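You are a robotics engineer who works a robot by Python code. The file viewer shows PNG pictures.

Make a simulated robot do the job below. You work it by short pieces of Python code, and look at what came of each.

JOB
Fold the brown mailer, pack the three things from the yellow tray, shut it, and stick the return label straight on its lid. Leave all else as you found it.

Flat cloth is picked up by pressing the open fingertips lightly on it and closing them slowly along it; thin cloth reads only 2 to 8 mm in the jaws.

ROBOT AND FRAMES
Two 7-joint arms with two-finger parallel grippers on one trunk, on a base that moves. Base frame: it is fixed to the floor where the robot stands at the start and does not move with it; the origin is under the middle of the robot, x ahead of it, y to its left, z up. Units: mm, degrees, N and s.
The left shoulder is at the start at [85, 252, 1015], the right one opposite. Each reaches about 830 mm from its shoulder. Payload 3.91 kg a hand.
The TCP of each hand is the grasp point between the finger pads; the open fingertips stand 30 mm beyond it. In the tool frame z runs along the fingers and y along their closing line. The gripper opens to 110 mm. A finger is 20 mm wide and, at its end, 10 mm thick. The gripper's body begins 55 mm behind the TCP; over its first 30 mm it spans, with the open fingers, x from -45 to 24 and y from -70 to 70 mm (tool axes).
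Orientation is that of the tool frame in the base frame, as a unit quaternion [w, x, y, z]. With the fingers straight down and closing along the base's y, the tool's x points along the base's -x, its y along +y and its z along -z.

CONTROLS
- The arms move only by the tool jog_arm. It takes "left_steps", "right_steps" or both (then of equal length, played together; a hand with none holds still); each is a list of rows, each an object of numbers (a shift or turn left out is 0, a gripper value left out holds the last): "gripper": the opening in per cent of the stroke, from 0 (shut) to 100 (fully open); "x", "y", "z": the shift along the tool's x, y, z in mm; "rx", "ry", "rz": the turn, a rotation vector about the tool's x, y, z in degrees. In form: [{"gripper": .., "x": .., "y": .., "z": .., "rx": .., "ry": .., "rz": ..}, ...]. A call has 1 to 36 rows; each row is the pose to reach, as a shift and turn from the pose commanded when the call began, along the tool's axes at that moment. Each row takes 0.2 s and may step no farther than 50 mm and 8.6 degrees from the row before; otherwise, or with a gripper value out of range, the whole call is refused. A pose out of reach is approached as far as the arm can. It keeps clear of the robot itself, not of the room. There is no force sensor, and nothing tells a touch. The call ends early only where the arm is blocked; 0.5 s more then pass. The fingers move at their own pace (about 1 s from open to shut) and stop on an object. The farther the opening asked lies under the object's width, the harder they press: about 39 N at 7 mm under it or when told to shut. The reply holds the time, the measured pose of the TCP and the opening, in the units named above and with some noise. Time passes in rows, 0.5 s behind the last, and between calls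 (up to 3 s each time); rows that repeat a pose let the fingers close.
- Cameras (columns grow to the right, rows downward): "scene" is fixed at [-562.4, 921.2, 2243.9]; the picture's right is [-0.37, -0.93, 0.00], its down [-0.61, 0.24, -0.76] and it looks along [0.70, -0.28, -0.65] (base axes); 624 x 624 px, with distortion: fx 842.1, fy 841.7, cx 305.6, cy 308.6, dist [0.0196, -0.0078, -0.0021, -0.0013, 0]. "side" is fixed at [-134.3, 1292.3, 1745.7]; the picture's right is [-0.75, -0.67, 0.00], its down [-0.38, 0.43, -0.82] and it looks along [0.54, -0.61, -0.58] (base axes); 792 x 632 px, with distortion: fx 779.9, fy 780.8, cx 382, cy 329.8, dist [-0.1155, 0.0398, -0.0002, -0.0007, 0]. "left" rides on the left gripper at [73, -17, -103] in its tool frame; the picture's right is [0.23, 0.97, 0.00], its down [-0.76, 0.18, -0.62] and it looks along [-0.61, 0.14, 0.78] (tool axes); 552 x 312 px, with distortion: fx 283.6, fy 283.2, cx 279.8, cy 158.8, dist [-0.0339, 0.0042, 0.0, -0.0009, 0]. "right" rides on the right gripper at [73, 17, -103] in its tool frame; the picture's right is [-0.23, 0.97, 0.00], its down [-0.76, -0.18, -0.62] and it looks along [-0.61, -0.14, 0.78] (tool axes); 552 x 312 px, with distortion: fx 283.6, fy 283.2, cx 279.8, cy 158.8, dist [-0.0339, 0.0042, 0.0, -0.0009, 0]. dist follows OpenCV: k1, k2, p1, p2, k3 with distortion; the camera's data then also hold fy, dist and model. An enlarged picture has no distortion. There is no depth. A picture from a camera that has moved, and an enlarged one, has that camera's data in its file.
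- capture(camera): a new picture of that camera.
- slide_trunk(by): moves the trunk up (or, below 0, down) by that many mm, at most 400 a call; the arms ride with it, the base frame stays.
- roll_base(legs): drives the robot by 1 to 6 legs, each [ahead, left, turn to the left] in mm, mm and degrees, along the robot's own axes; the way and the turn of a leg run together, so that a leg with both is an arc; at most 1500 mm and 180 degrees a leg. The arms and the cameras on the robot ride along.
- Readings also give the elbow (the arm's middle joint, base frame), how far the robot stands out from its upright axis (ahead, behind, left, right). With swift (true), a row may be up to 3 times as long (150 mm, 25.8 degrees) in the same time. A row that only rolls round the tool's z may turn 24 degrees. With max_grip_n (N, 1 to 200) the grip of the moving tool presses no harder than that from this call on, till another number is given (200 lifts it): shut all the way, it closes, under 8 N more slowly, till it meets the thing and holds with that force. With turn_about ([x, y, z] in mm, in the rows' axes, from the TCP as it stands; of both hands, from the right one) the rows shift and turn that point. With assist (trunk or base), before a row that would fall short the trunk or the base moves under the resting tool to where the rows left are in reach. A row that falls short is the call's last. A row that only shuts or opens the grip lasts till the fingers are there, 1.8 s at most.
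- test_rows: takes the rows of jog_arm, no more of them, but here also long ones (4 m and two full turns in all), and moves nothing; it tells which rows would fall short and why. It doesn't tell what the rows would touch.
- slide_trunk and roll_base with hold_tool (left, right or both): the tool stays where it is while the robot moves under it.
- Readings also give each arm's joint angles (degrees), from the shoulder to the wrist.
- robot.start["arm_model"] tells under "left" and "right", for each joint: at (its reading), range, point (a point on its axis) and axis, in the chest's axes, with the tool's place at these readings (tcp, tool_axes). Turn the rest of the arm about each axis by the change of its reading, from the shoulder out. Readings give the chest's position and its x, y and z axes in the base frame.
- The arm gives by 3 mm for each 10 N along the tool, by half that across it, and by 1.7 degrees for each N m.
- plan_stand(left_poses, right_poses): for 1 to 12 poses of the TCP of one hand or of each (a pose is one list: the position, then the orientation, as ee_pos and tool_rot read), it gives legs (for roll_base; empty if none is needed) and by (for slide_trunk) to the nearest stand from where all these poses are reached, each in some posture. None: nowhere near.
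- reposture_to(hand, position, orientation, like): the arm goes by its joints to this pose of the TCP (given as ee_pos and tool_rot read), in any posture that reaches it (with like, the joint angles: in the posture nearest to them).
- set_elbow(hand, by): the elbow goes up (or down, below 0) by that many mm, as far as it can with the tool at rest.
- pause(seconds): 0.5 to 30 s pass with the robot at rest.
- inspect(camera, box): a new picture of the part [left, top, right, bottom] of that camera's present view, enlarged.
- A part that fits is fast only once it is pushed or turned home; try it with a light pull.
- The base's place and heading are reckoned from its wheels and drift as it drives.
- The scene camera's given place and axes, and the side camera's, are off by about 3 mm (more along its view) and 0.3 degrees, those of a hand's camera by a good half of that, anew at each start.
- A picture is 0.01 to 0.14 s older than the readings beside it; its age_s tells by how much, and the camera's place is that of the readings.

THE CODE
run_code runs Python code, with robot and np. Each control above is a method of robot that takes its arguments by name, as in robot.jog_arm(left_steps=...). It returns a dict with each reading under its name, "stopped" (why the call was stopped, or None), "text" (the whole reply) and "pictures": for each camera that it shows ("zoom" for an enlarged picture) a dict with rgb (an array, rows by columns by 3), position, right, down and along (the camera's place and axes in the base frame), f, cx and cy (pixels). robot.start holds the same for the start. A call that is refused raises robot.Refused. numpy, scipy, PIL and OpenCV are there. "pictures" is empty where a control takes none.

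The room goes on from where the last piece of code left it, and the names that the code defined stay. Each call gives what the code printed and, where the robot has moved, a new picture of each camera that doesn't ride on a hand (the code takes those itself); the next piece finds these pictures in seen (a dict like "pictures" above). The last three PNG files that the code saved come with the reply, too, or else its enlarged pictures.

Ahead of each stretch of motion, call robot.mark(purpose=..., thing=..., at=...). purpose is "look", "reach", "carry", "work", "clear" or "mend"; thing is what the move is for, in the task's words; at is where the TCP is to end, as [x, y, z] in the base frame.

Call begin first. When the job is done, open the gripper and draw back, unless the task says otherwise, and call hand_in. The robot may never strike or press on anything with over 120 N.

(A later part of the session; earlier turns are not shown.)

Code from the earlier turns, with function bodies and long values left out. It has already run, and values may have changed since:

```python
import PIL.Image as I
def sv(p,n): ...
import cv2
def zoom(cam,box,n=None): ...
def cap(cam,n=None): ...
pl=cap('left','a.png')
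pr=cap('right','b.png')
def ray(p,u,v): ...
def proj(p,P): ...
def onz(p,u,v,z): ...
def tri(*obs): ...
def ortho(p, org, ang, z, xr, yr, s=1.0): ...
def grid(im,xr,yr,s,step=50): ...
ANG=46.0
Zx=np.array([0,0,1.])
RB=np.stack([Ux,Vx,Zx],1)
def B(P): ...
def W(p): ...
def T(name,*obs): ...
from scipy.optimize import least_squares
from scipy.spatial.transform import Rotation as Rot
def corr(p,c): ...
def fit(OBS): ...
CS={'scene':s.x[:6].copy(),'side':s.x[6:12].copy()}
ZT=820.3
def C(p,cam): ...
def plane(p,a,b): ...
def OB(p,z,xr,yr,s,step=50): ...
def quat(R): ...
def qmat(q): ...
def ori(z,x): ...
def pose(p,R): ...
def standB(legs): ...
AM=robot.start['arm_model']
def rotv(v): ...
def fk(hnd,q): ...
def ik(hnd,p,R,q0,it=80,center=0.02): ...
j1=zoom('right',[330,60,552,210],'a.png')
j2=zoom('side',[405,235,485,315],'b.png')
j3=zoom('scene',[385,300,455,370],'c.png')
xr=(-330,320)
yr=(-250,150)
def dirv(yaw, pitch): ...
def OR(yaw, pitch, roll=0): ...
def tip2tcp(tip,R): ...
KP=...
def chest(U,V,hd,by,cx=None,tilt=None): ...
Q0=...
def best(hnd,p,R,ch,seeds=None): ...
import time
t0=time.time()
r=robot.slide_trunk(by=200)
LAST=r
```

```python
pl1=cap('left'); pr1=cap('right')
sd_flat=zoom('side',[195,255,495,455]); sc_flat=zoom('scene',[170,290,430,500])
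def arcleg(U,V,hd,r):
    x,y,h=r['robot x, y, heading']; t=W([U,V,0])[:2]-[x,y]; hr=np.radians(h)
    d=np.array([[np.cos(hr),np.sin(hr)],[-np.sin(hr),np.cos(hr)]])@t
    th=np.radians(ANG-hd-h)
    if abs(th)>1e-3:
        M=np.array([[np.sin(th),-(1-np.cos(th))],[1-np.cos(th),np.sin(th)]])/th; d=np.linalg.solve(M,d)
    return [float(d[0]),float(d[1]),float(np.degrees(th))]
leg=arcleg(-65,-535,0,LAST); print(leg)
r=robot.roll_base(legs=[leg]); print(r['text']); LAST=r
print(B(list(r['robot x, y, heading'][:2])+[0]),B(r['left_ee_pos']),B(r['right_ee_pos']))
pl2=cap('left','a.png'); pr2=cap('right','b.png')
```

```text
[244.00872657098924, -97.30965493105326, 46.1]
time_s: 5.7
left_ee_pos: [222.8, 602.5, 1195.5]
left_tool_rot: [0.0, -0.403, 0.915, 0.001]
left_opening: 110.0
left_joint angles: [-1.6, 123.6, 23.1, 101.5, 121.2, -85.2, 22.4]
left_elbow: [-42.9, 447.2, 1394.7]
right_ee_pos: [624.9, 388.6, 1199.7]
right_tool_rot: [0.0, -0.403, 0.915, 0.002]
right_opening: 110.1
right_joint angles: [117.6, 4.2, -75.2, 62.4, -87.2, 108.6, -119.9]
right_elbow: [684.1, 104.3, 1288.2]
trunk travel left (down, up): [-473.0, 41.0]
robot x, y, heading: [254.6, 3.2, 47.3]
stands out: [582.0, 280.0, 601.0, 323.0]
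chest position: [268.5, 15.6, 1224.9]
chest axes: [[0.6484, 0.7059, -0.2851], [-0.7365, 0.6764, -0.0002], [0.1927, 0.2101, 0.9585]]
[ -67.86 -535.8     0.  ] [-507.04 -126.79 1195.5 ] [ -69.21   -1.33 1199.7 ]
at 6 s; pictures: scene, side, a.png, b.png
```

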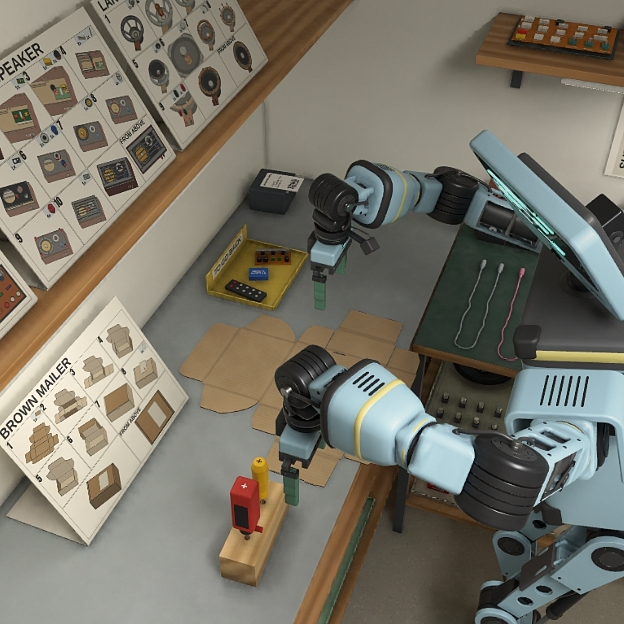

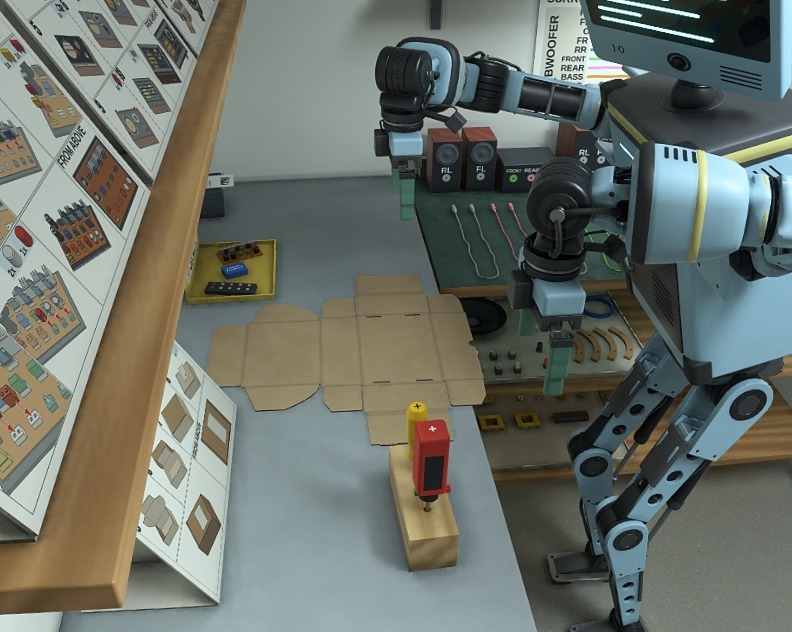

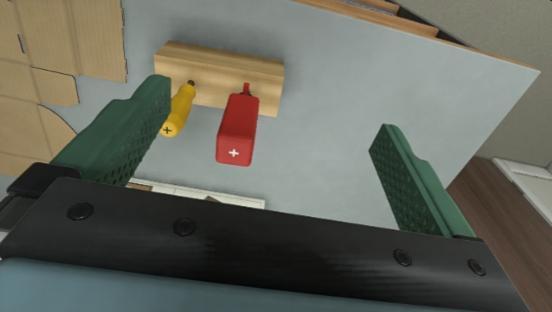

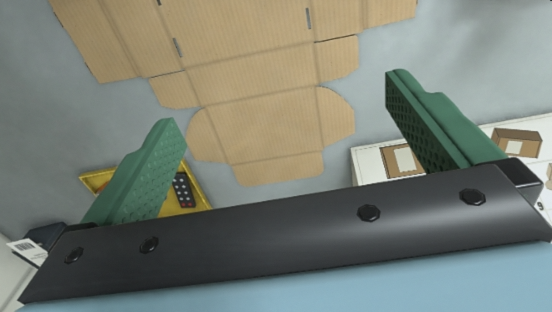

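```python
# articulated model of the blank (top surface), box frame: centre of base, z=0 at top face
def mirror(P): return [(-x,y) for x,y in P][::-1]
def rotax(axis,pt,deg):
    R=rotv(np.array(axis,float)*np.radians(deg)); M=np.eye(4); M[:3,:3]=R; M[:3,3]=np.array(pt)-R@np.array(pt,float); return M
HZ=-1.5
def model(A=None,pos=(0,0),yaw=0,tip=None):
    A=dict(A or {}); g=lambda k:A.get(k,0)
    M0=np.eye(4); M0[:3,:3]=rotv(np.array([0,0,np.radians(yaw)])); M0[:3,3]=[pos[0],pos[1],ZT+3]
    if tip: M0=rotax([1,0,0],[0,-114.5,ZT],tip)@M0
    out={}
    def add(n,P,M): P=np.array([(x,y,0,1) for x,y in P]); out[n]=(P@M.T)[:,:3]
    add('base',[(-116,-77),(116,-77),(116,77),(-116,77)],M0)
    Mf=M0@rotax([-1,0,0],[0,-77,HZ],g('f')); Mb=M0@rotax([1,0,0],[0,77,HZ],g('b'))
    add('f',[(-113,-77),(113,-77),(113,-153),(-113,-153)],Mf); add('b',[(-113,77),(113,77),(113,154.5),(-113,154.5)],Mb)
    Ml=Mb@rotax([1,0,0],[0,154.5,HZ],g('l')); add('l',[(-105,154.5),(105,154.5),(105,304.5),(-105,304.5)],Ml)
    add('t',[(-101,304.5),(101,304.5),(101,360),(96,371),(85,375.5),(-85,375.5),(-96,371),(-101,360)],Ml@rotax([1,0,0],[0,304.5,HZ],g('t')))
    for s_,n in((1,'R'),(-1,'L')):
        f=lambda P:[(s_*x,y) for x,y in P]
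        ear=[(113,80),(183,80),(186,83),(186,135),(160,148),(113,151)]
        add('eb'+n,f(ear),Mb@rotax([0,-s_,0],[s_*113,0,HZ],g('eb'+n))); add('ef'+n,f([(x,-y) for x,y in ear]),Mf@rotax([0,-s_,0],[s_*113,0,HZ],g('ef'+n)))
        add('d'+n,f([(105,157),(118,159),(133,168),(152,189),(173,220),(173,273),(105,297)]),Ml@rotax([0,-s_,0],[s_*105,0,HZ],g('d'+n)))
        Mo=M0@rotax([0,-s_,0],[s_*116,0,HZ],g('o'+n)); add('o'+n,f([(116,-78),(193.5,-78),(193.5,78),(116,78)]),Mo)
        Mi=Mo@rotax([0,-s_,0],[s_*193.5,0,HZ],g('i'+n)/2)@rotax([0,-s_,0],[s_*200,0,HZ],g('i'+n)/2)
        add('i'+n,f([(200,-74),(275.5,-70.5),(275.5,70.5),(200,74)]),Mi)
        for y in(-40,40): add('s'+n+str(y),f([(107.5,y-15.5),(111.5,y-15.5),(111.5,y+15.5),(107.5,y+15.5)]),M0)
    return out
def overlay(p,md,sc=1,col=(255,0,0),only=None):
    im=cv2.resize(p['rgb'],None,fx=sc,fy=sc,interpolation=cv2.INTER_CUBIC) if sc!=1 else p['rgb'].copy()
    for n,P in md.items():
        if only and n not in only: continue
        Q=np.vstack([np.linspace(P[i],P[(i+1)%len(P)],8) for i in range(len(P))]); Qw=W(Q)
        dd=(Qw-p['position'])@p['along']; q=(proj(p,Qw)+.5)*sc-.5
        ok=(dd>20)&(np.linalg.norm(Qw-p['position'],axis=1)<dd*1.9)
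        for i in range(len(q)-1):
            if ok[i] and ok[i+1]: cv2.line(im,tuple(int(v) for v in q[i]*16),tuple(int(v) for v in q[i+1]*16),col,1,cv2.LINE_AA,4)
    return im
def save(im,n): I.fromarray(im).save(n)
zr=zoom('right',[60,0,430,200])
save(np.vstack([overlay(zr,model(),2),overlay(pl2,model(),2)]),'a.png')
save(overlay(C(sd_flat,'side'),model(),1.5),'b.png')
hz=zoom('side',[355,25,525,235],'c.png')
```

```text
at 6 s; pictures: a.png, b.png, c.png
```

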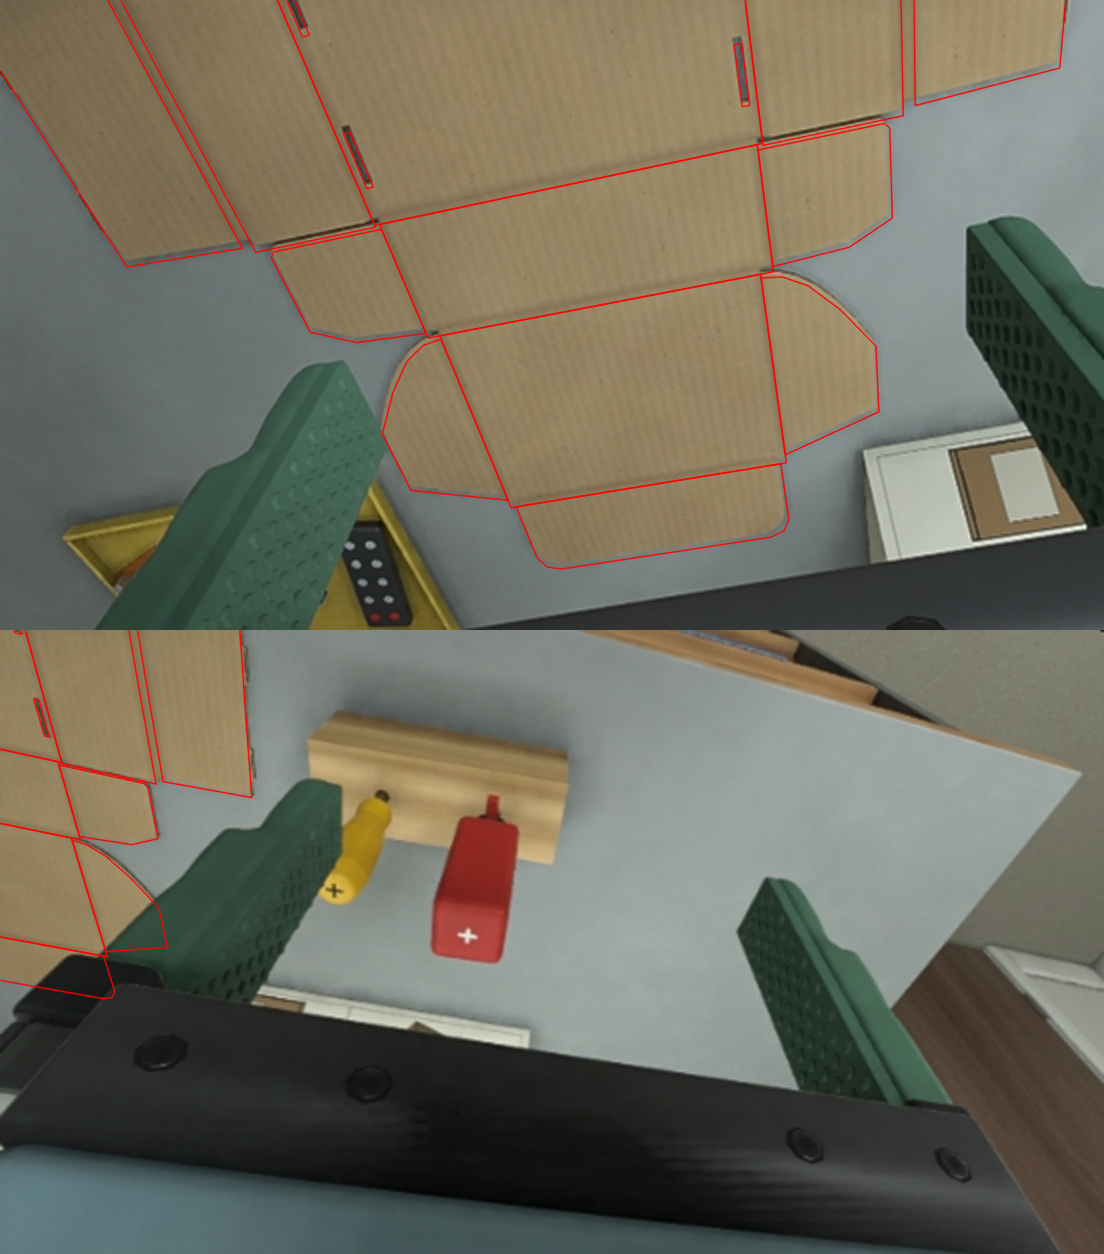

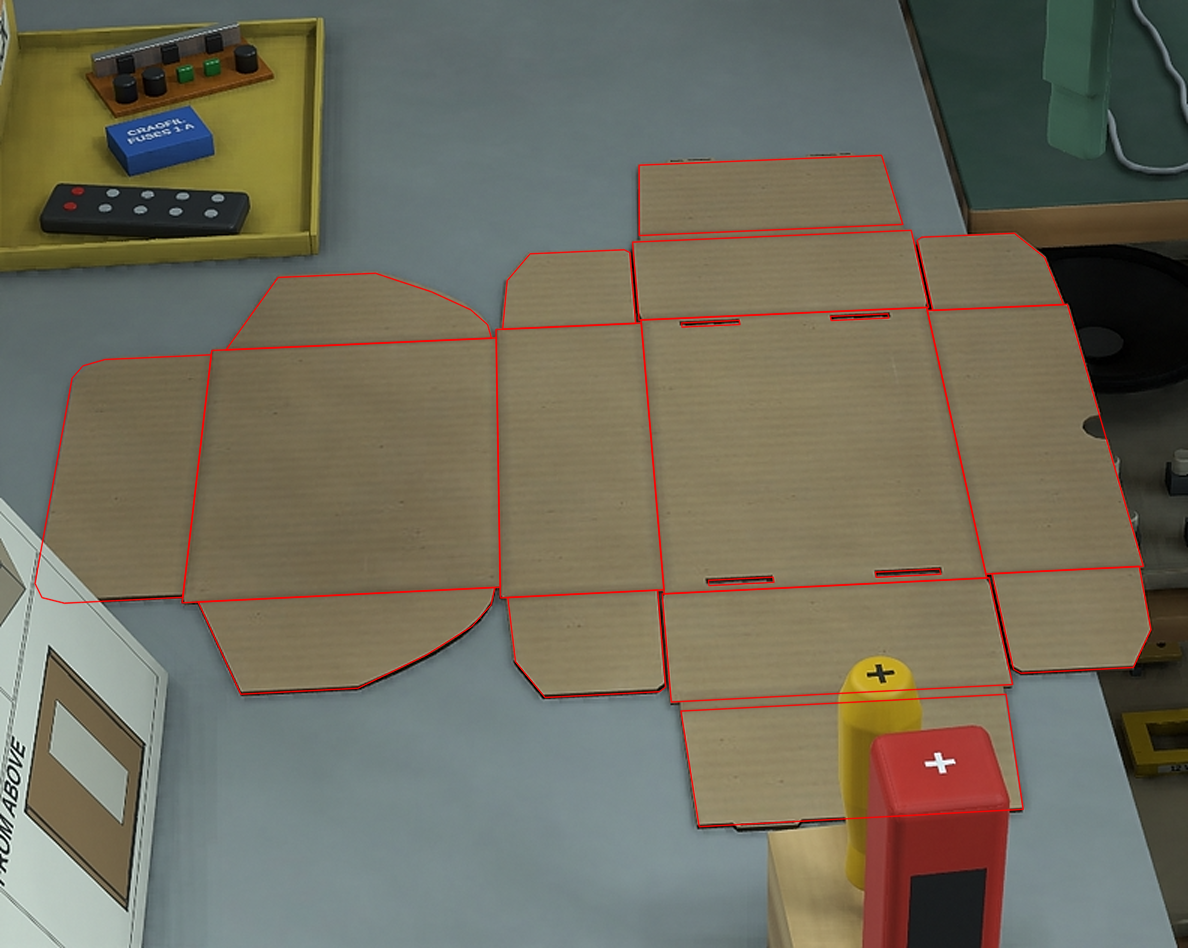

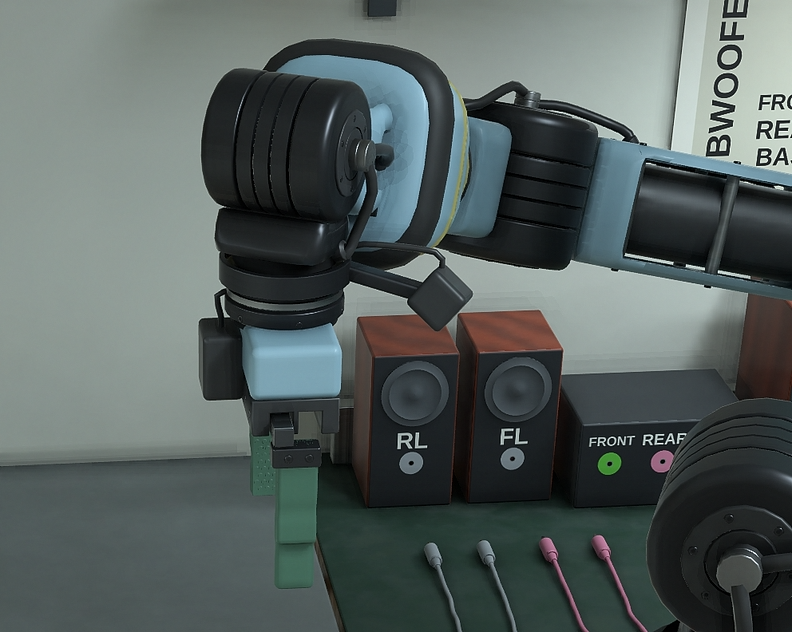

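```python
from scipy.spatial.transform import Slerp
from scipy.interpolate import PchipInterpolator
from scipy.spatial import cKDTree
def meas(r,h): return B(r[h+'_ee_pos']),RB.T@qmat(r[h+'_tool_rot'])
CMD={h:meas(LAST,h) for h in('left','right')}; GR={'left':100.,'right':100.}
def tipof(p,R): return p+30*R[:,2]-[0,0,ZT]
def ypr(R):
    z=R[:,2]; yaw=np.degrees(np.arctan2(z[0],z[1])); pit=np.degrees(np.arcsin(-z[2])); return yaw,pit,np.degrees(Rot.from_matrix(OR(yaw,pit).T@R).as_rotvec()[2])
def WP(tip,R,g=None,v=40): return (tip2tcp(tip,R),R,g,v)   # v: mm per row on the way to this point
def plan(h,wps,start=None,g0=None,n=None,smooth=True,ease=True,rmax=7.8):
    p0,R0=start or CMD[h]; g=GR[h] if g0 is None else g0
    P=[p0];Rs=[R0];G=[g];Tm=[0.]
    for p,R,gg,v in wps:
        gg=G[-1] if gg is None else gg
        dt=max(np.linalg.norm(p-P[-1])/v,np.degrees(np.linalg.norm(Rot.from_matrix(R@Rs[-1].T).as_rotvec()))/rmax,abs(gg-G[-1])/22,1e-3)
        P.append(np.array(p,float));Rs.append(R);G.append(gg);Tm.append(Tm[-1]+dt)
    Tm=np.array(Tm);P=np.array(P); sl=Slerp(Tm,Rot.from_matrix(np.array(Rs)))
    tips=P+30*np.array(Rs)[:,:,2]
    f=PchipInterpolator(Tm,tips) if smooth and len(P)>2 else (lambda t:np.stack([np.interp(t,Tm,tips[:,i]) for i in range(3)],1))
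    N=n or int(np.ceil(Tm[-1]+(1 if ease else 0)))
    while True:
        w=np.ones(N)
        if ease and N>3: w[0]=.5;w[-1]=.5
        t=np.minimum(np.cumsum(w)/w.sum()*Tm[-1],Tm[-1]); Rr=sl(t).as_matrix(); pp=f(t)-30*Rr[:,:,2]; gg=np.interp(t,Tm,G)
        st_=np.linalg.norm(np.diff(np.vstack([p0,pp]),axis=0),axis=1).max()
        if st_<=49 : break
        N+=1
    return [(pp[i],Rr[i],float(gg[i])) for i in range(N)]
def torows(h,tr):
    p0,R0=CMD[h]; rows=[]
    for p,R,g in tr:
        d=R0.T@(p-p0); rv=np.degrees(Rot.from_matrix(R0.T@R).as_rotvec())
        rows.append(dict(x=float(d[0]),y=float(d[1]),z=float(d[2]),rx=float(rv[0]),ry=float(rv[1]),rz=float(rv[2]),gripper=float(np.clip(g,0,100))))
    return rows
def padded(L,R_):
    n=max(len(L or []),len(R_ or [])); o={}
    for h,t in(('left',L),('right',R_)):
        if t: o[h]=list(t)+[t[-1]]*(n-len(t))
    return o,n
def test(L=None,R=None):
    o,n=padded(L,R); k=int(np.ceil(n/36)); idx=list(range(n-1,-1,-k))[::-1]
    r=robot.test_rows(**{h+'_steps':torows(h,[t[i] for i in idx]) for h,t in o.items()}); print(r['text']); return r
def show(r):
    for h in('left','right'):
        p,R=meas(r,h); pc,Rc=CMD[h]
        print(h,'tip',tipof(p,R).round(1),'ypr',np.round(ypr(R),1),'meas-cmd',(p-pc).round(1),np.degrees(Rot.from_matrix(R@Rc.T).as_rotvec()).round(1),'open',r[h+'_opening'],'q',np.round(r[h+'_joint angles']),'elb',B(r[h+'_elbow']).round())
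    print('t',r['time_s'],'stopped',r['stopped'],'chest',B(r['chest position']).round())
def go(L=None,R=None,**kw):
    global LAST
    o,n=padded(L,R); k=int(np.ceil(n/36)); m=int(np.ceil(n/k))
    for i in range(0,n,m):
        r=robot.jog_arm(**{h+'_steps':torows(h,t[i:i+m]) for h,t in o.items()},**kw); LAST=r
        if r['stopped']:
            print('STOPPED',r['text'])
            for h in o: CMD[h]=meas(r,h)
            return r
        for h,t in o.items(): CMD[h]=t[i:i+m][-1][:2]; GR[h]=t[i:i+m][-1][2]
    extra=[l for l in r['text'].split('\n') if l.split(':')[0] not in r]
    if extra: print(extra)
    show(r); return r
def sync(h):
    rs=[robot.capture(camera=h) for _ in range(1)]; r=rs[0] if h+'_ee_pos' in rs[0] else LAST
    CMD[h]=meas(r,h)
def mark(purpose,thing,tr): robot.mark(purpose=purpose,thing=thing,at=[float(v) for v in W(tr[-1][0])])
def boxpts(x,y,z,s=6):
    g=np.stack(np.meshgrid(*[np.linspace(a,b,max(2,int(abs(b-a)/s)+1)) for a,b in(x,y,z)]),-1).reshape(-1,3)
    m=np.zeros(len(g),bool)
    for i,(a,b) in enumerate((x,y,z)): m|=np.isclose(g[:,i],a)|np.isclose(g[:,i],b)
    return g[m]
def sph(c,r,n=150):
    i=np.arange(n)+.5;ph=np.arccos(1-2*i/n);th=np.pi*(1+5**.5)*i
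    return np.array(c)+r*np.stack([np.cos(th)*np.sin(ph),np.sin(th)*np.sin(ph),np.cos(ph)],1)
def handpts(h,g):
    o=g*1.1/2; d={}
    d['fing']=np.vstack([boxpts((-10,10),(s*o,s*(o+10)),(5,30),4) for s in(1,-1)]+[boxpts((-10,10),(s*o,s*(o+15)),(-55,5),5) for s in(1,-1)])
    d['body']=np.vstack([boxpts((-24,24),(-70,70),(-110,-55)),boxpts((-45,-24),(-35,35),(-112,-65))])
    d['cam']=np.vstack([sph((80,17 if h=='right' else -17,-112),20),boxpts((24,70),(-10,10),(-130,-112))])
    d['wrist']=np.vstack([sph((0,0,-130),36),sph((0,0,-190),55,300)])
    return d
def dpoly(X,P):
    n=np.cross(P[1]-P[0],P[2]-P[1]);n/=np.linalg.norm(n); dn=(X-P[0])@n
    e1=(P[1]-P[0])/np.linalg.norm(P[1]-P[0]);e2=np.cross(n,e1)
    x=np.stack([(X-P[0])@e1,(X-P[0])@e2],1);q=np.stack([(P-P[0])@e1,(P-P[0])@e2],1)
    ins=np.ones(len(X),bool);dm=np.full(len(X),1e9)
    for i in range(len(q)):
        a_,b_=q[i],q[(i+1)%len(q)];ab=b_-a_;t=np.clip((x-a_)@ab/(ab@ab),0,1);dm=np.minimum(dm,np.linalg.norm(x-a_-t[:,None]*ab,axis=1))
        ins&=(ab[0]*(x[:,1]-a_[1])-ab[1]*(x[:,0]-a_[0]))>=0
    return np.sqrt(dn**2+np.where(ins,0,dm)**2)
OBST={'bench':((-1000,830),(-114,540),(780,ZT)),'green':((215,830),(-900,-114),(780,ZT)),'block':((-535,-352),(-38,42),(ZT,ZT+50)),'yellow':((-422,-388),(-6,28),(ZT,1018)),'red':((-510,-464),(-22,24),(ZT,1048)),'tray':((198,470),(255,470),(ZT,ZT+22))}
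def clear(h,p,R,g,md=None,other=None,lim=12):
    out={}
    for k,X in handpts(h,g).items():
        X=X@R.T+p
        for n,bx in OBST.items():
            lo,hi=np.array(bx).T; q=np.maximum(lo-X,X-hi); d=(np.linalg.norm(np.maximum(q,0),axis=1)+np.minimum(q.max(1),0)).min()
            if d<lim: out[k+'-'+n]=round(float(d))
        for n,P in (md or {}).items():
            if n[0]=='s': continue
            d=dpoly(X,P).min()
            if d<lim: out[k+'-'+n]=round(float(d))
        if other is not None:
            oh='left' if h=='right' else 'right'; Y=np.vstack(list(handpts(oh,other[2]).values()))@other[1].T+other[0]
            d=cKDTree(Y).query(X)[0].min()
            if d<40: out[k+'-other']=round(float(d))
    return out
RH=OR(0,60,180)
L=plan('left',[WP((-200,-110,190),OR(0,72,180),75,45),WP((-45,-57,30),RH,64,40)])
RW=OR(-52,30,0)
R_=plan('right',[WP((170,60,220),Rot.from_matrix(np.array([CMD['right'][1],RW])).mean().as_matrix(),50,45),WP((240,125,60),RW,0,40)])
print(len(L),len(R_)); test(L,R_)
test(None,R_+plan('right',[WP((200,150,14),RW),WP((145,189,14),RW)],start=R_[-1][:2],g0=0))
print(robot.capture(camera='left').keys())
```

```text
15 19
left hand would fall short: row 10, 11, 12, 13, 14, 15, 16, 17, 18, 19 (row 10: joint 1, 2 at its end (1 is at the shoulder); short by 33.0 mm and 2.0 degrees; another posture of the arm reaches the last pose; with assist the robot looks for a place from which the rows are in reach)
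every row is in reach
dict_keys(['stopped', 'text', 'taken', 'pictures'])
at 6 s; pictures: scene, side
```

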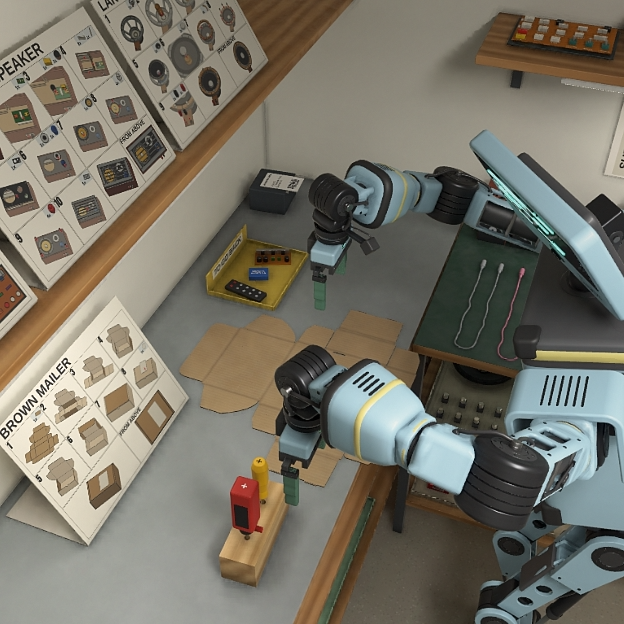

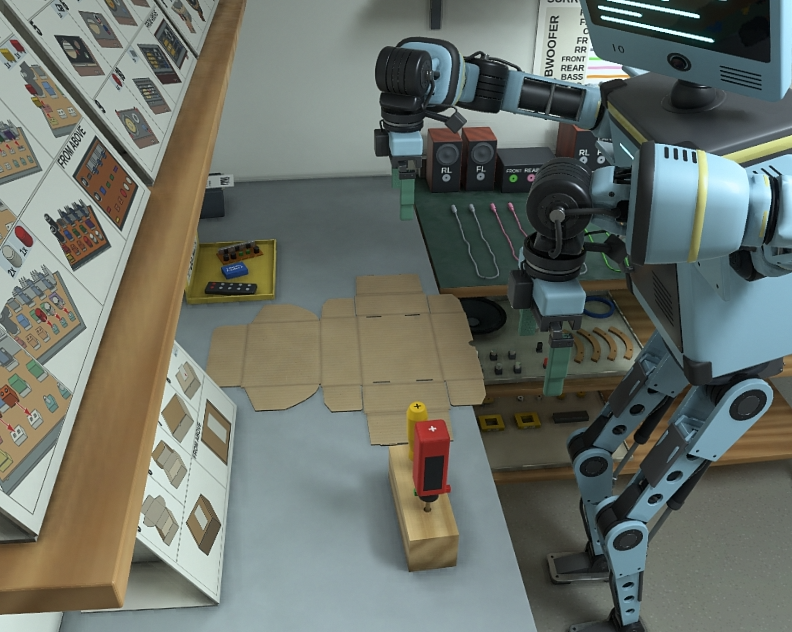

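```python
def chestnow(r=None):
    r=r or LAST; return B(r['chest position']),RB.T@np.array(r['chest axes']).T
def ikb(h,tip,R,q0,ch=None):
    c,Rc=ch or chestnow(); q,e,pts=ik(h,Rc.T@(tip2tcp(tip,R)-c),Rc.T@R,q0); return q,e,pts@Rc.T+c
def fkb(h,q,ch=None):
    c,Rc=ch or chestnow(); t,R,pts,_=fk(h,q); return Rc@t+c,Rc@R,pts@Rc.T+c
q0=np.array(LAST['left_joint angles'])
for tip,R in [((-45,-57,8),RH),((-25,-133,0),RH),((-25,-70,0),OR(0,90,180)),((-150,-135,-12),OR(0,45,180)),((-93,-76,20),OR(0,90,180)),((-150,15,45),OR(90,60,90))]:
    q,e,pts=ikb('left',tip,R,[50,30,-70,100,50,-75,80]); print(tip,q.round(),round(e,1),pts[3].round())
for tip,R in [((-130,-90,150),OR(0,68,180)),((-70,-70,110),OR(0,62,180))]:
    q1,e,pts=ikb('left',tip,R,[50,25,-70,100,50,-75,80]); print('target',q1.round(),e)
    for s_ in np.linspace(0,1,11):
        p,Rr,pts=fkb('left',q0+(q1-q0)*s_); print('  ',tipof(p,Rr).round(),np.round(ypr(Rr)),'wr',pts[5].round(),'elb',pts[3].round(),clear('left',p,Rr,100,None,CMD['right']+(100,),60))
```

```text
(-45, -57, 8) [ 74.   9. -88.  95.  27. -86.  85.] 0.0 [-348. -225. 1039.]
(-25, -133, 0) [ 70.   7. -93. 103.  23. -94.  94.] 0.0 [-333. -238. 1018.]
(-25, -70, 0) [ 85.   1. -92.  72.  70. -81.  71.] 0.0 [-302. -194. 1097.]
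(-150, -135, -12) [ 23.  19. -55. 120. -21. -82.  56.] 0.0 [-405. -452.  901.]
(-93, -76, 20) [ 89.  13. -94.  86.  73. -81.  73.] 0.0 [-374. -191. 1117.]
(-150, 15, 45) [ 76.  26. -68.  74.  85. -70.  37.] 0.0 [-445. -232. 1072.]
target [106.  24. -98. 117.  64. -84.  95.] 4.3724339210399783e-13
   [-507. -127.  345.] [ -39.   90. -142.] wr [-506. -128. 1385.] elb [-592. -425. 1395.] {}
   [-560. -154.  311.] [ 55.  87. 110.] wr [-570. -161. 1351.] elb [-623. -465. 1353.] {}
   [-579. -171.  261.] [70. 83. 86.] wr [-605. -181. 1300.] elb [-643. -487. 1299.] {}
   [-564. -173.  207.] [77. 79. 72.] wr [-607. -183. 1243.] elb [-652. -488. 1241.] {}
   [-520. -160.  159.] [83. 75. 65.] wr [-578. -167. 1192.] elb [-649. -467. 1186.] {}
   [-454. -138.  128.] [86. 72. 62.] wr [-521. -142. 1158.] elb [-635. -429. 1144.] {}
   [-377. -115.  114.] [87. 72. 66.] wr [-444. -119. 1144.] elb [-611. -377. 1119.] {'body-yellow': 56}
   [-298.  -99.  116.] [82. 74. 76.] wr [-356. -107. 1148.] elb [-577. -320. 1114.] {}
   [-226.  -91.  126.] [ 63.  77. 103.] wr [-269. -113. 1161.] elb [-535. -266. 1131.] {}
   [-169.  -90.  138.] [ 25.  76. 148.] wr [-190. -137. 1172.] elb [-487. -221. 1166.] {}
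   [-130.  -90.  150.] [  0.  68. 180.] wr [-130. -172. 1174.] elb [-435. -191. 1214.] {}
target [ 98.  13. -98. 108.  51. -86.  97.] 3.485140526251434e-13
   [-507. -127.  345.] [ -39.   90. -142.] wr [-506. -128. 1385.] elb [-592. -425. 1395.] {}
   [-569. -153.  304.] [ 57.  87. 107.] wr [-578. -159. 1344.] elb [-625. -464. 1347.] {}
   [-593. -171.  243.] [75. 84. 78.] wr [-616. -177. 1282.] elb [-646. -485. 1286.] {}
   [-579. -173.  177.] [85. 80. 62.] wr [-618. -177. 1213.] elb [-652. -483. 1221.] {}
   [-531. -159.  118.] [91. 76. 53.] wr [-584. -158. 1152.] elb [-645. -460. 1161.] {}
   [-459. -135.   77.] [95. 74. 50.] wr [-518. -129. 1109.] elb [-624. -419. 1114.] {'body-red': 51}
   [-372. -108.   58.] [96. 75. 54.] wr [-429. -103. 1091.] elb [-591. -365. 1084.] {'fing-bench': 47, 'fing-block': 43, 'body-yellow': 42, 'body-red': 55, 'wrist-red': 43}
   [-283.  -87.   57.] [86. 78. 70.] wr [-328.  -90. 1093.] elb [-547. -307. 1076.] {'fing-bench': 44}
   [-199.  -75.   70.] [ 49.  80. 114.] wr [-227.  -99. 1107.] elb [-495. -252. 1090.] {'fing-bench': 59}
   [-127.  -70.   89.] [ 11.  74. 160.] wr [-138. -129. 1121.] elb [-437. -208. 1121.] {}
   [-70. -70. 110.] [  0.  62. 180.] wr [ -70. -173. 1125.] elb [-376. -179. 1166.] {}
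at 6 s; pictures: none, as the robot has not moved
```

```python
tip=(-120,-105,160);Rr=OR(0,68,180)
q1,e,pts=ikb('left',tip,Rr,[50,25,-70,100,50,-75,80]); print(q1.round())
robot.mark(purpose='reach',thing='brown mailer',at=[float(v) for v in W(tip2tcp((-45,-57,30),RH))])
ps=pose(tip2tcp(tip,Rr),Rr)
r=robot.reposture_to(hand='left',position=ps[:3],orientation=ps[3:],like=[85,25,-80,112,55,-80,85]); LAST=r
CMD['left']=(tip2tcp(tip,Rr),Rr); show(r)
pl3=cap('left')
L=plan('left',[WP((-45,-57,30),RH,64,25)])
R_=plan('right',[WP((170,60,220),Rot.from_matrix(np.array([CMD['right'][1],RW])).mean().as_matrix(),50,45),WP((245,120,60),RW,0,40)])
t=test(L,R_)
```

```text
[109.  22. -99. 119.  66. -85.  98.]
left tip [-121.3 -104.2  159.3] ypr [  -0.4   68.2 -179.8] meas-cmd [-1.2  0.9 -0.7] [-0.2  0.1  0.2] open 110.0 q [  91.   22.  -80.  119.   56. -101.   90.] elb [-423. -196. 1137.]
right tip [-70.1   1.3 349.6] ypr [ -67.8   89.8 -113.8] meas-cmd [-0.7  2.6  0.2] [0. 0. 0.] open 110.1 q [ 118.    4.  -75.   62.  -87.  108. -120.] elb [ 171. -163. 1289.]
t 10.2 stopped None chest [ -67. -514. 1225.]
every row is in reach
at 10 s; pictures: scene, side
```

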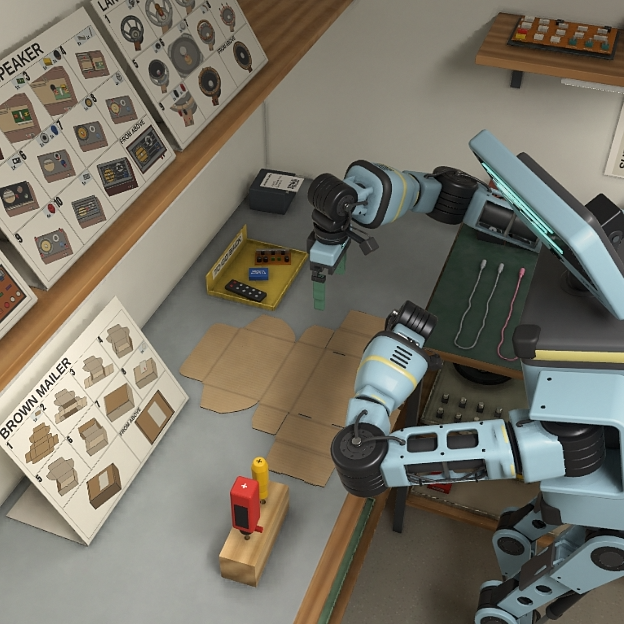

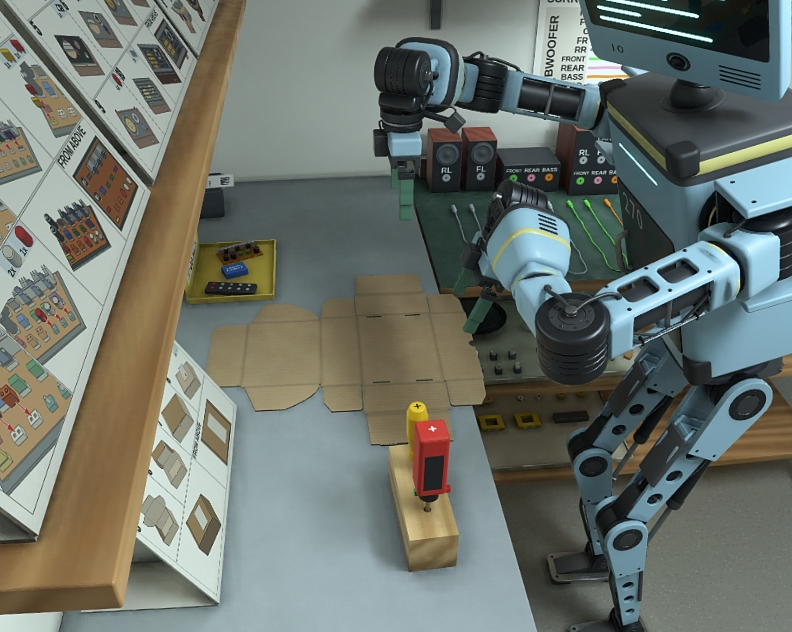

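```python
for h in CMD: CMD[h]=meas(LAST,h)
L=plan('left',[WP((-45,-57,30),RH,64,25)])
R_=plan('right',[WP((170,60,220),Rot.from_matrix(np.array([CMD['right'][1],RW])).mean().as_matrix(),50,45),WP((245,120,60),RW,0,40)])
L=plan('left',[WP((-45,-57,30),RH,64,25)],n=len(R_))
mark('reach','brown mailer',L)
r=go(L,R_)
pl4=cap('left');pr4=cap('right')
save(np.vstack([overlay(pl4,model(),2),overlay(pr4,model(),2)]),'a.png')
save(overlay(pl3,model(),2),'b.png')
```

```text
left tip [-43.7 -56.5  31.5] ypr [  0.2  60.2 179.9] meas-cmd [1.3 0.6 1.5] [-0.2 -0.  -0.1] open 70.0 q [ 82.   9. -94.  97.  35. -86.  91.] elb [-348. -201. 1078.]
right tip [244.4 117.8  59.8] ypr [-51.9  29.9   0.4] meas-cmd [-0.6 -2.3 -0.3] [-0.2  0.3 -0.3] open 0.0 q [ 68.  50. -63.  61. -47.  41. -78.] elb [ 417. -290. 1081.]
t 14.4 stopped None chest [ -68. -514. 1225.]
at 14 s; pictures: scene, side, a.png, b.png
```

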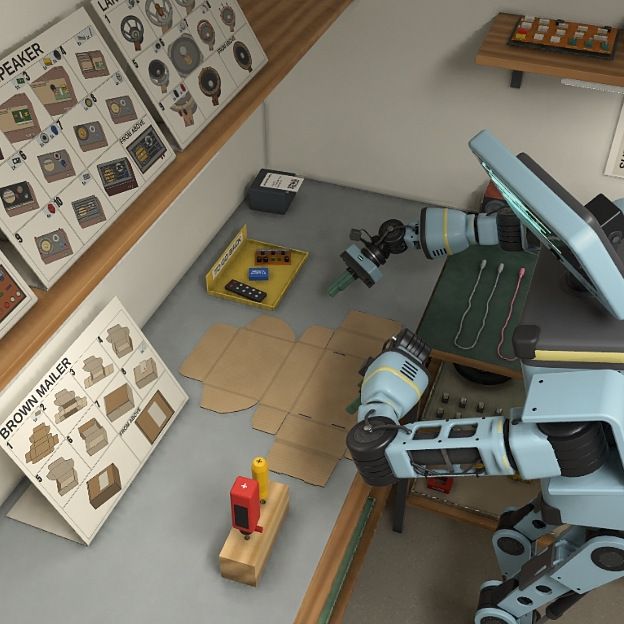

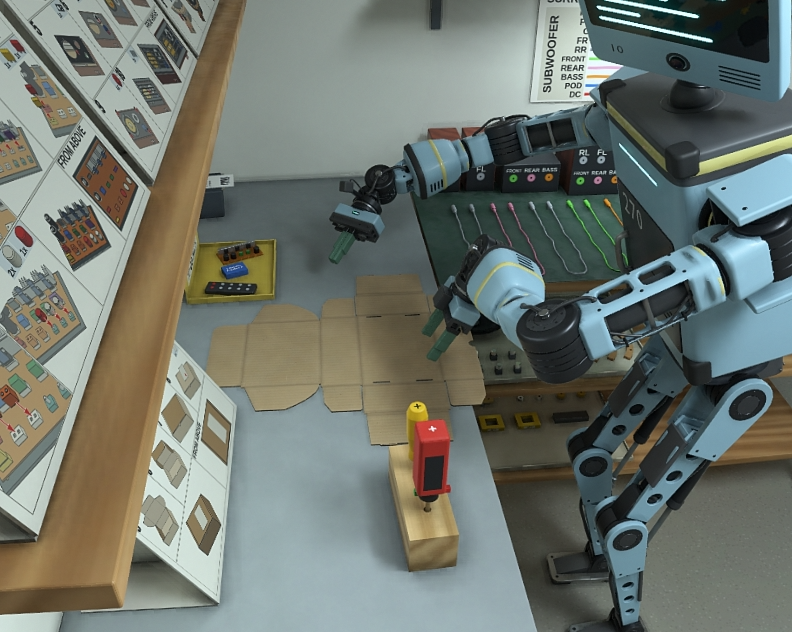

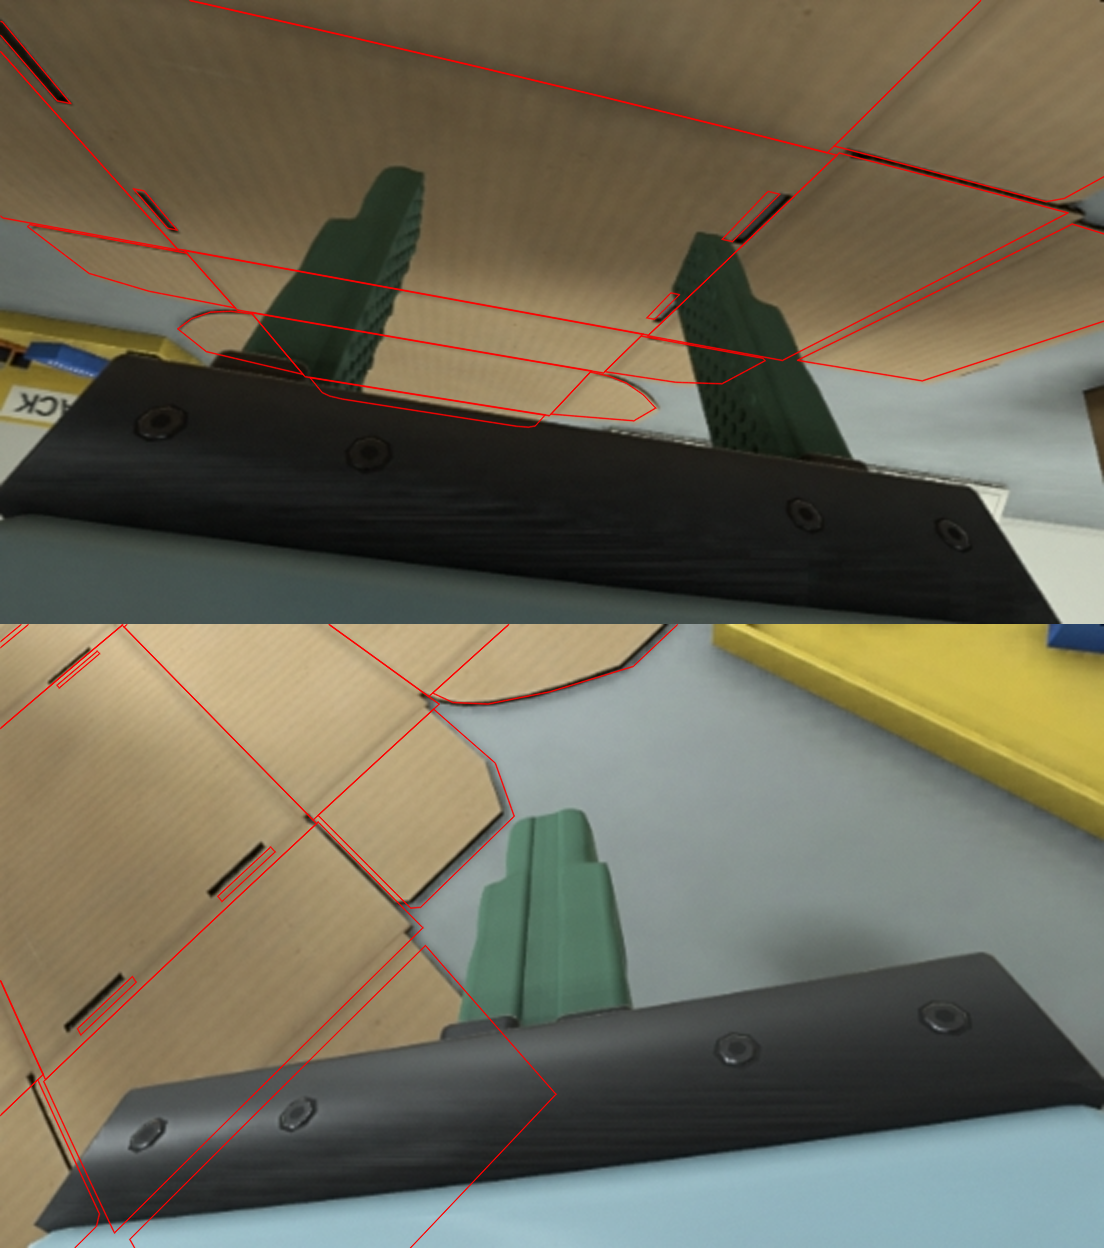

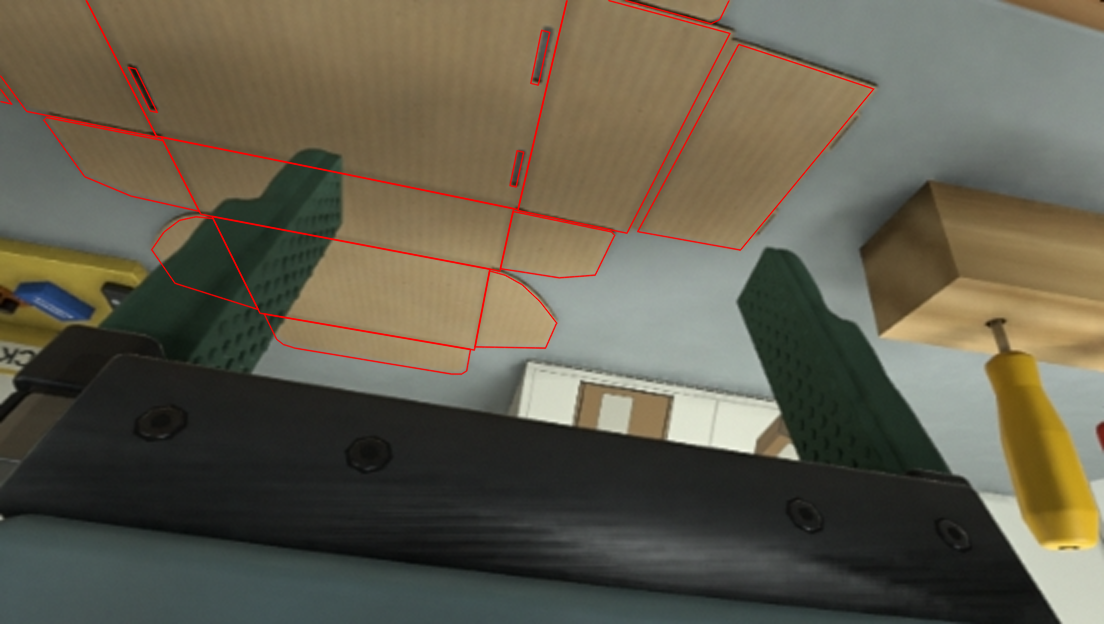

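```python
CAMN={'left':(np.array([73,-17,-103.]),np.array([[0.23,0.97,0],[-0.76,0.18,-0.62],[-0.61,0.14,0.78]])),'right':(np.array([73,17,-103.]),None)}
def corrh(p,c):
    # c: shift and turn in the camera's own axes
    M=np.stack([p['right'],p['down'],p['along']],1); return corr(p,np.concatenate([M@c[:3],M@c[3:6]]))
h2=lambda u,v:((u+.5)/2-.5,(v+.5)/2-.5)
RO=[(pr4,h2(263,222),(109.5,55.5)),(pr4,h2(210,269),(109.5,24.5)),(pr4,h2(122,352),(109.5,-24.5)),(pr4,h2(66,404),(109.5,-55.5)),(pr4,h2(90,25),(-109.5,55.5)),(pr4,h2(49,59),(-109.5,24.5)),(pr4,h2(500,188),(186,135)),(pr4,h2(486,138),(160,148)),(pr4,h2(617,42),(173,220)),
(zr,h2(346,127),(109.5,24.5)),(zr,h2(369,183),(109.5,55.5)),(zr,h2(737,38),(-109.5,24.5)),(zr,h2(744,100),(-109.5,55.5)),(zr,h2(124,262),(275.5,70.5)),(zr,h2(1060,64),(-275.5,70.5)),(zr,h2(878,408),(-173,273)),(zr,h2(411,488),(173,273)),
(j1,(429,181),(109.5,-40)),(j1,(502,233),(109.5,40))]
def rs(x):
    r=list(x[:6]/[2,2,2,.2,.2,.2])+list(x[6:]/[1,1,1.5])
    for p,uv,m in RO: r+=list((B(onz(corrh(p,x[:6]),*uv,ZT+3+x[8]))[:2]-np.array(m)-x[6:8])/1.0)
    return np.array(r)
s=least_squares(rs,np.zeros(9),loss='soft_l1'); print(s.x,s.fun[9:].round(1))
CS['right']=s.x[:6].copy(); CS['left']=np.zeros(6)
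def CC(p,cam): return corrh(p,CS[cam]) if cam in('left','right') else corr(p,CS[cam])
def fingers(r,h):
    p,R=meas(r,h); o=r[h+'_opening']/2; d={}
    for s_ in(1,-1):
        d[h+'tip%d'%s_]=np.array([(-10,s_*o,30),(10,s_*o,30),(10,s_*(o+10),30),(-10,s_*(o+10),30)])@R.T+p
        d[h+'pad%d'%s_]=np.array([(-10,s_*o,30),(10,s_*o,30),(10,s_*o,-40),(-10,s_*o,-40)])@R.T+p
    return d
save(np.vstack([overlay(pl4,fingers(LAST,'left'),2),overlay(CC(pr4,'right'),{**model(),**fingers(LAST,'right')},2)]),'a.png')
z=zoom('side',[310,190,500,380]); save(overlay(CC(z,'side'),{**fingers(LAST,'left'),**fingers(LAST,'right')},1.4),'b.png')
```

```text
[ 1.73  0.41  0.13 -0.04  0.15 -0.03 -3.06 -1.13 -0.1 ] [ 0.8  0.3 -0.2  0.9  0.1 -0.6 -0.4 -0.9 -0.1  0.3 -0.6  0.  -0.5 -0.2  2.1  0.  -0.3 -1.9 -0.6 -0.  -0.3  0.3  0.3 -0.3  0.8 -0.6 -0.   0.1 -0.1
  0.4  0.  -0.2 -0.9  1.1 -0.3 -0.4  0.2  0.1]
at 14 s; pictures: a.png, b.png
```

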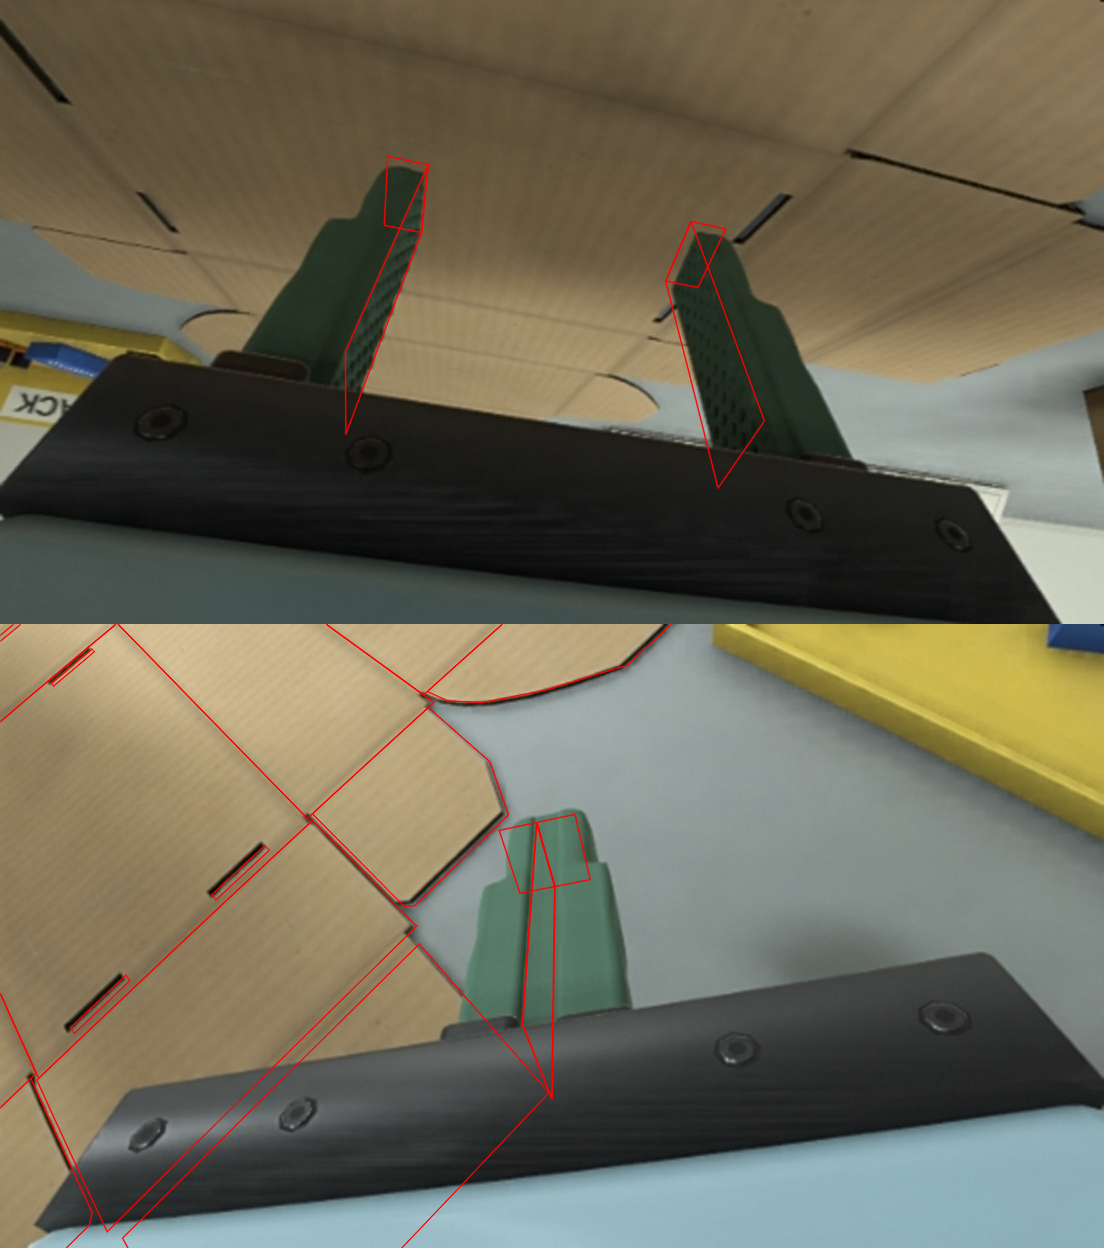

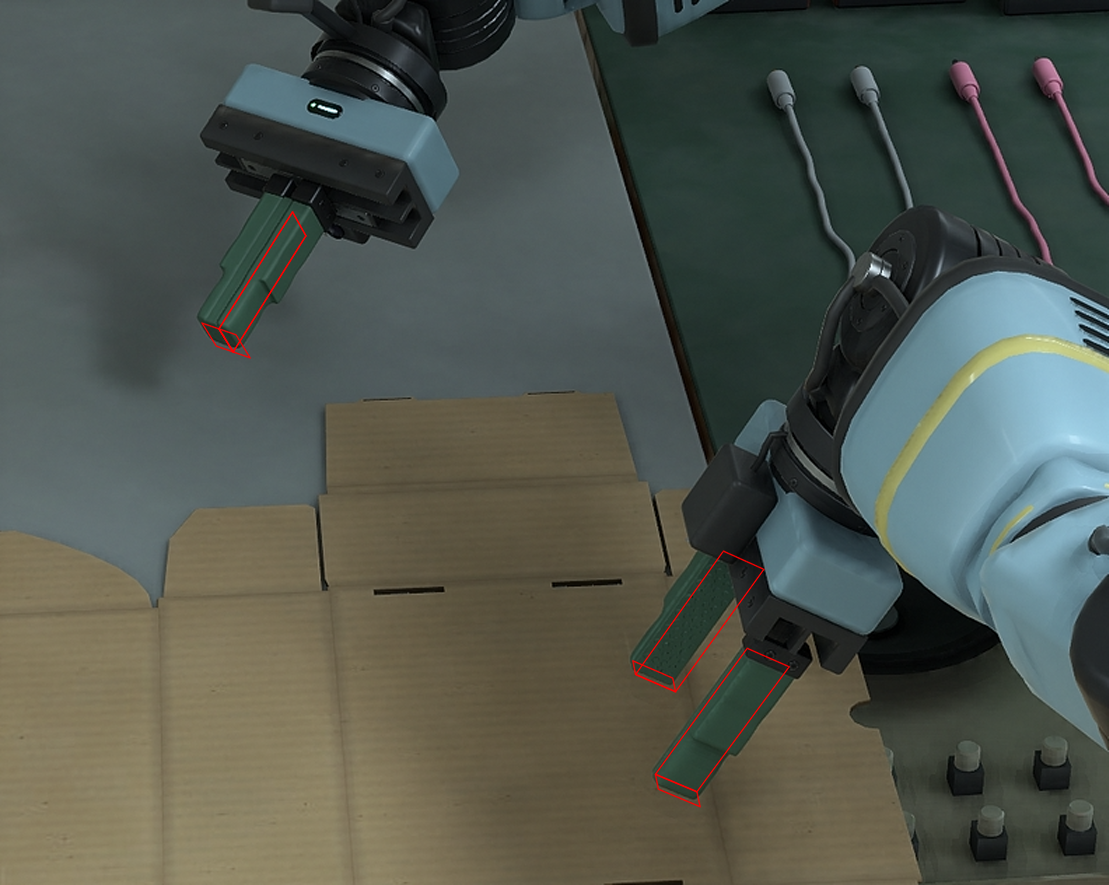

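```python
for h in CMD: CMD[h]=meas(LAST,h)
L=plan('left',[WP((-45,-57,12),RH,None,12),WP((-45,-57,3.5),RH,None,4)])
mark('reach','brown mailer',L)
r=go(L)
```

```text
left tip [-45.2 -57.8   7.3] ypr [ -0.   59.1 180. ] meas-cmd [-0.1 -1.2  3.5] [ 0.9 -0.   0.1] open 70.2 q [ 79.   9. -95.  95.  31. -84.  91.] elb [-347. -208. 1063.]
right tip [244.4 118.6  59.6] ypr [-51.9  30.1   0.2] meas-cmd [0.  0.8 0. ] [-0.  -0.3  0.2] open 0.0 q [ 68.  50. -64.  61. -47.  41. -78.] elb [ 417. -290. 1081.]
t 15.8 stopped None chest [ -68. -516. 1224.]
at 16 s; pictures: scene, side
```

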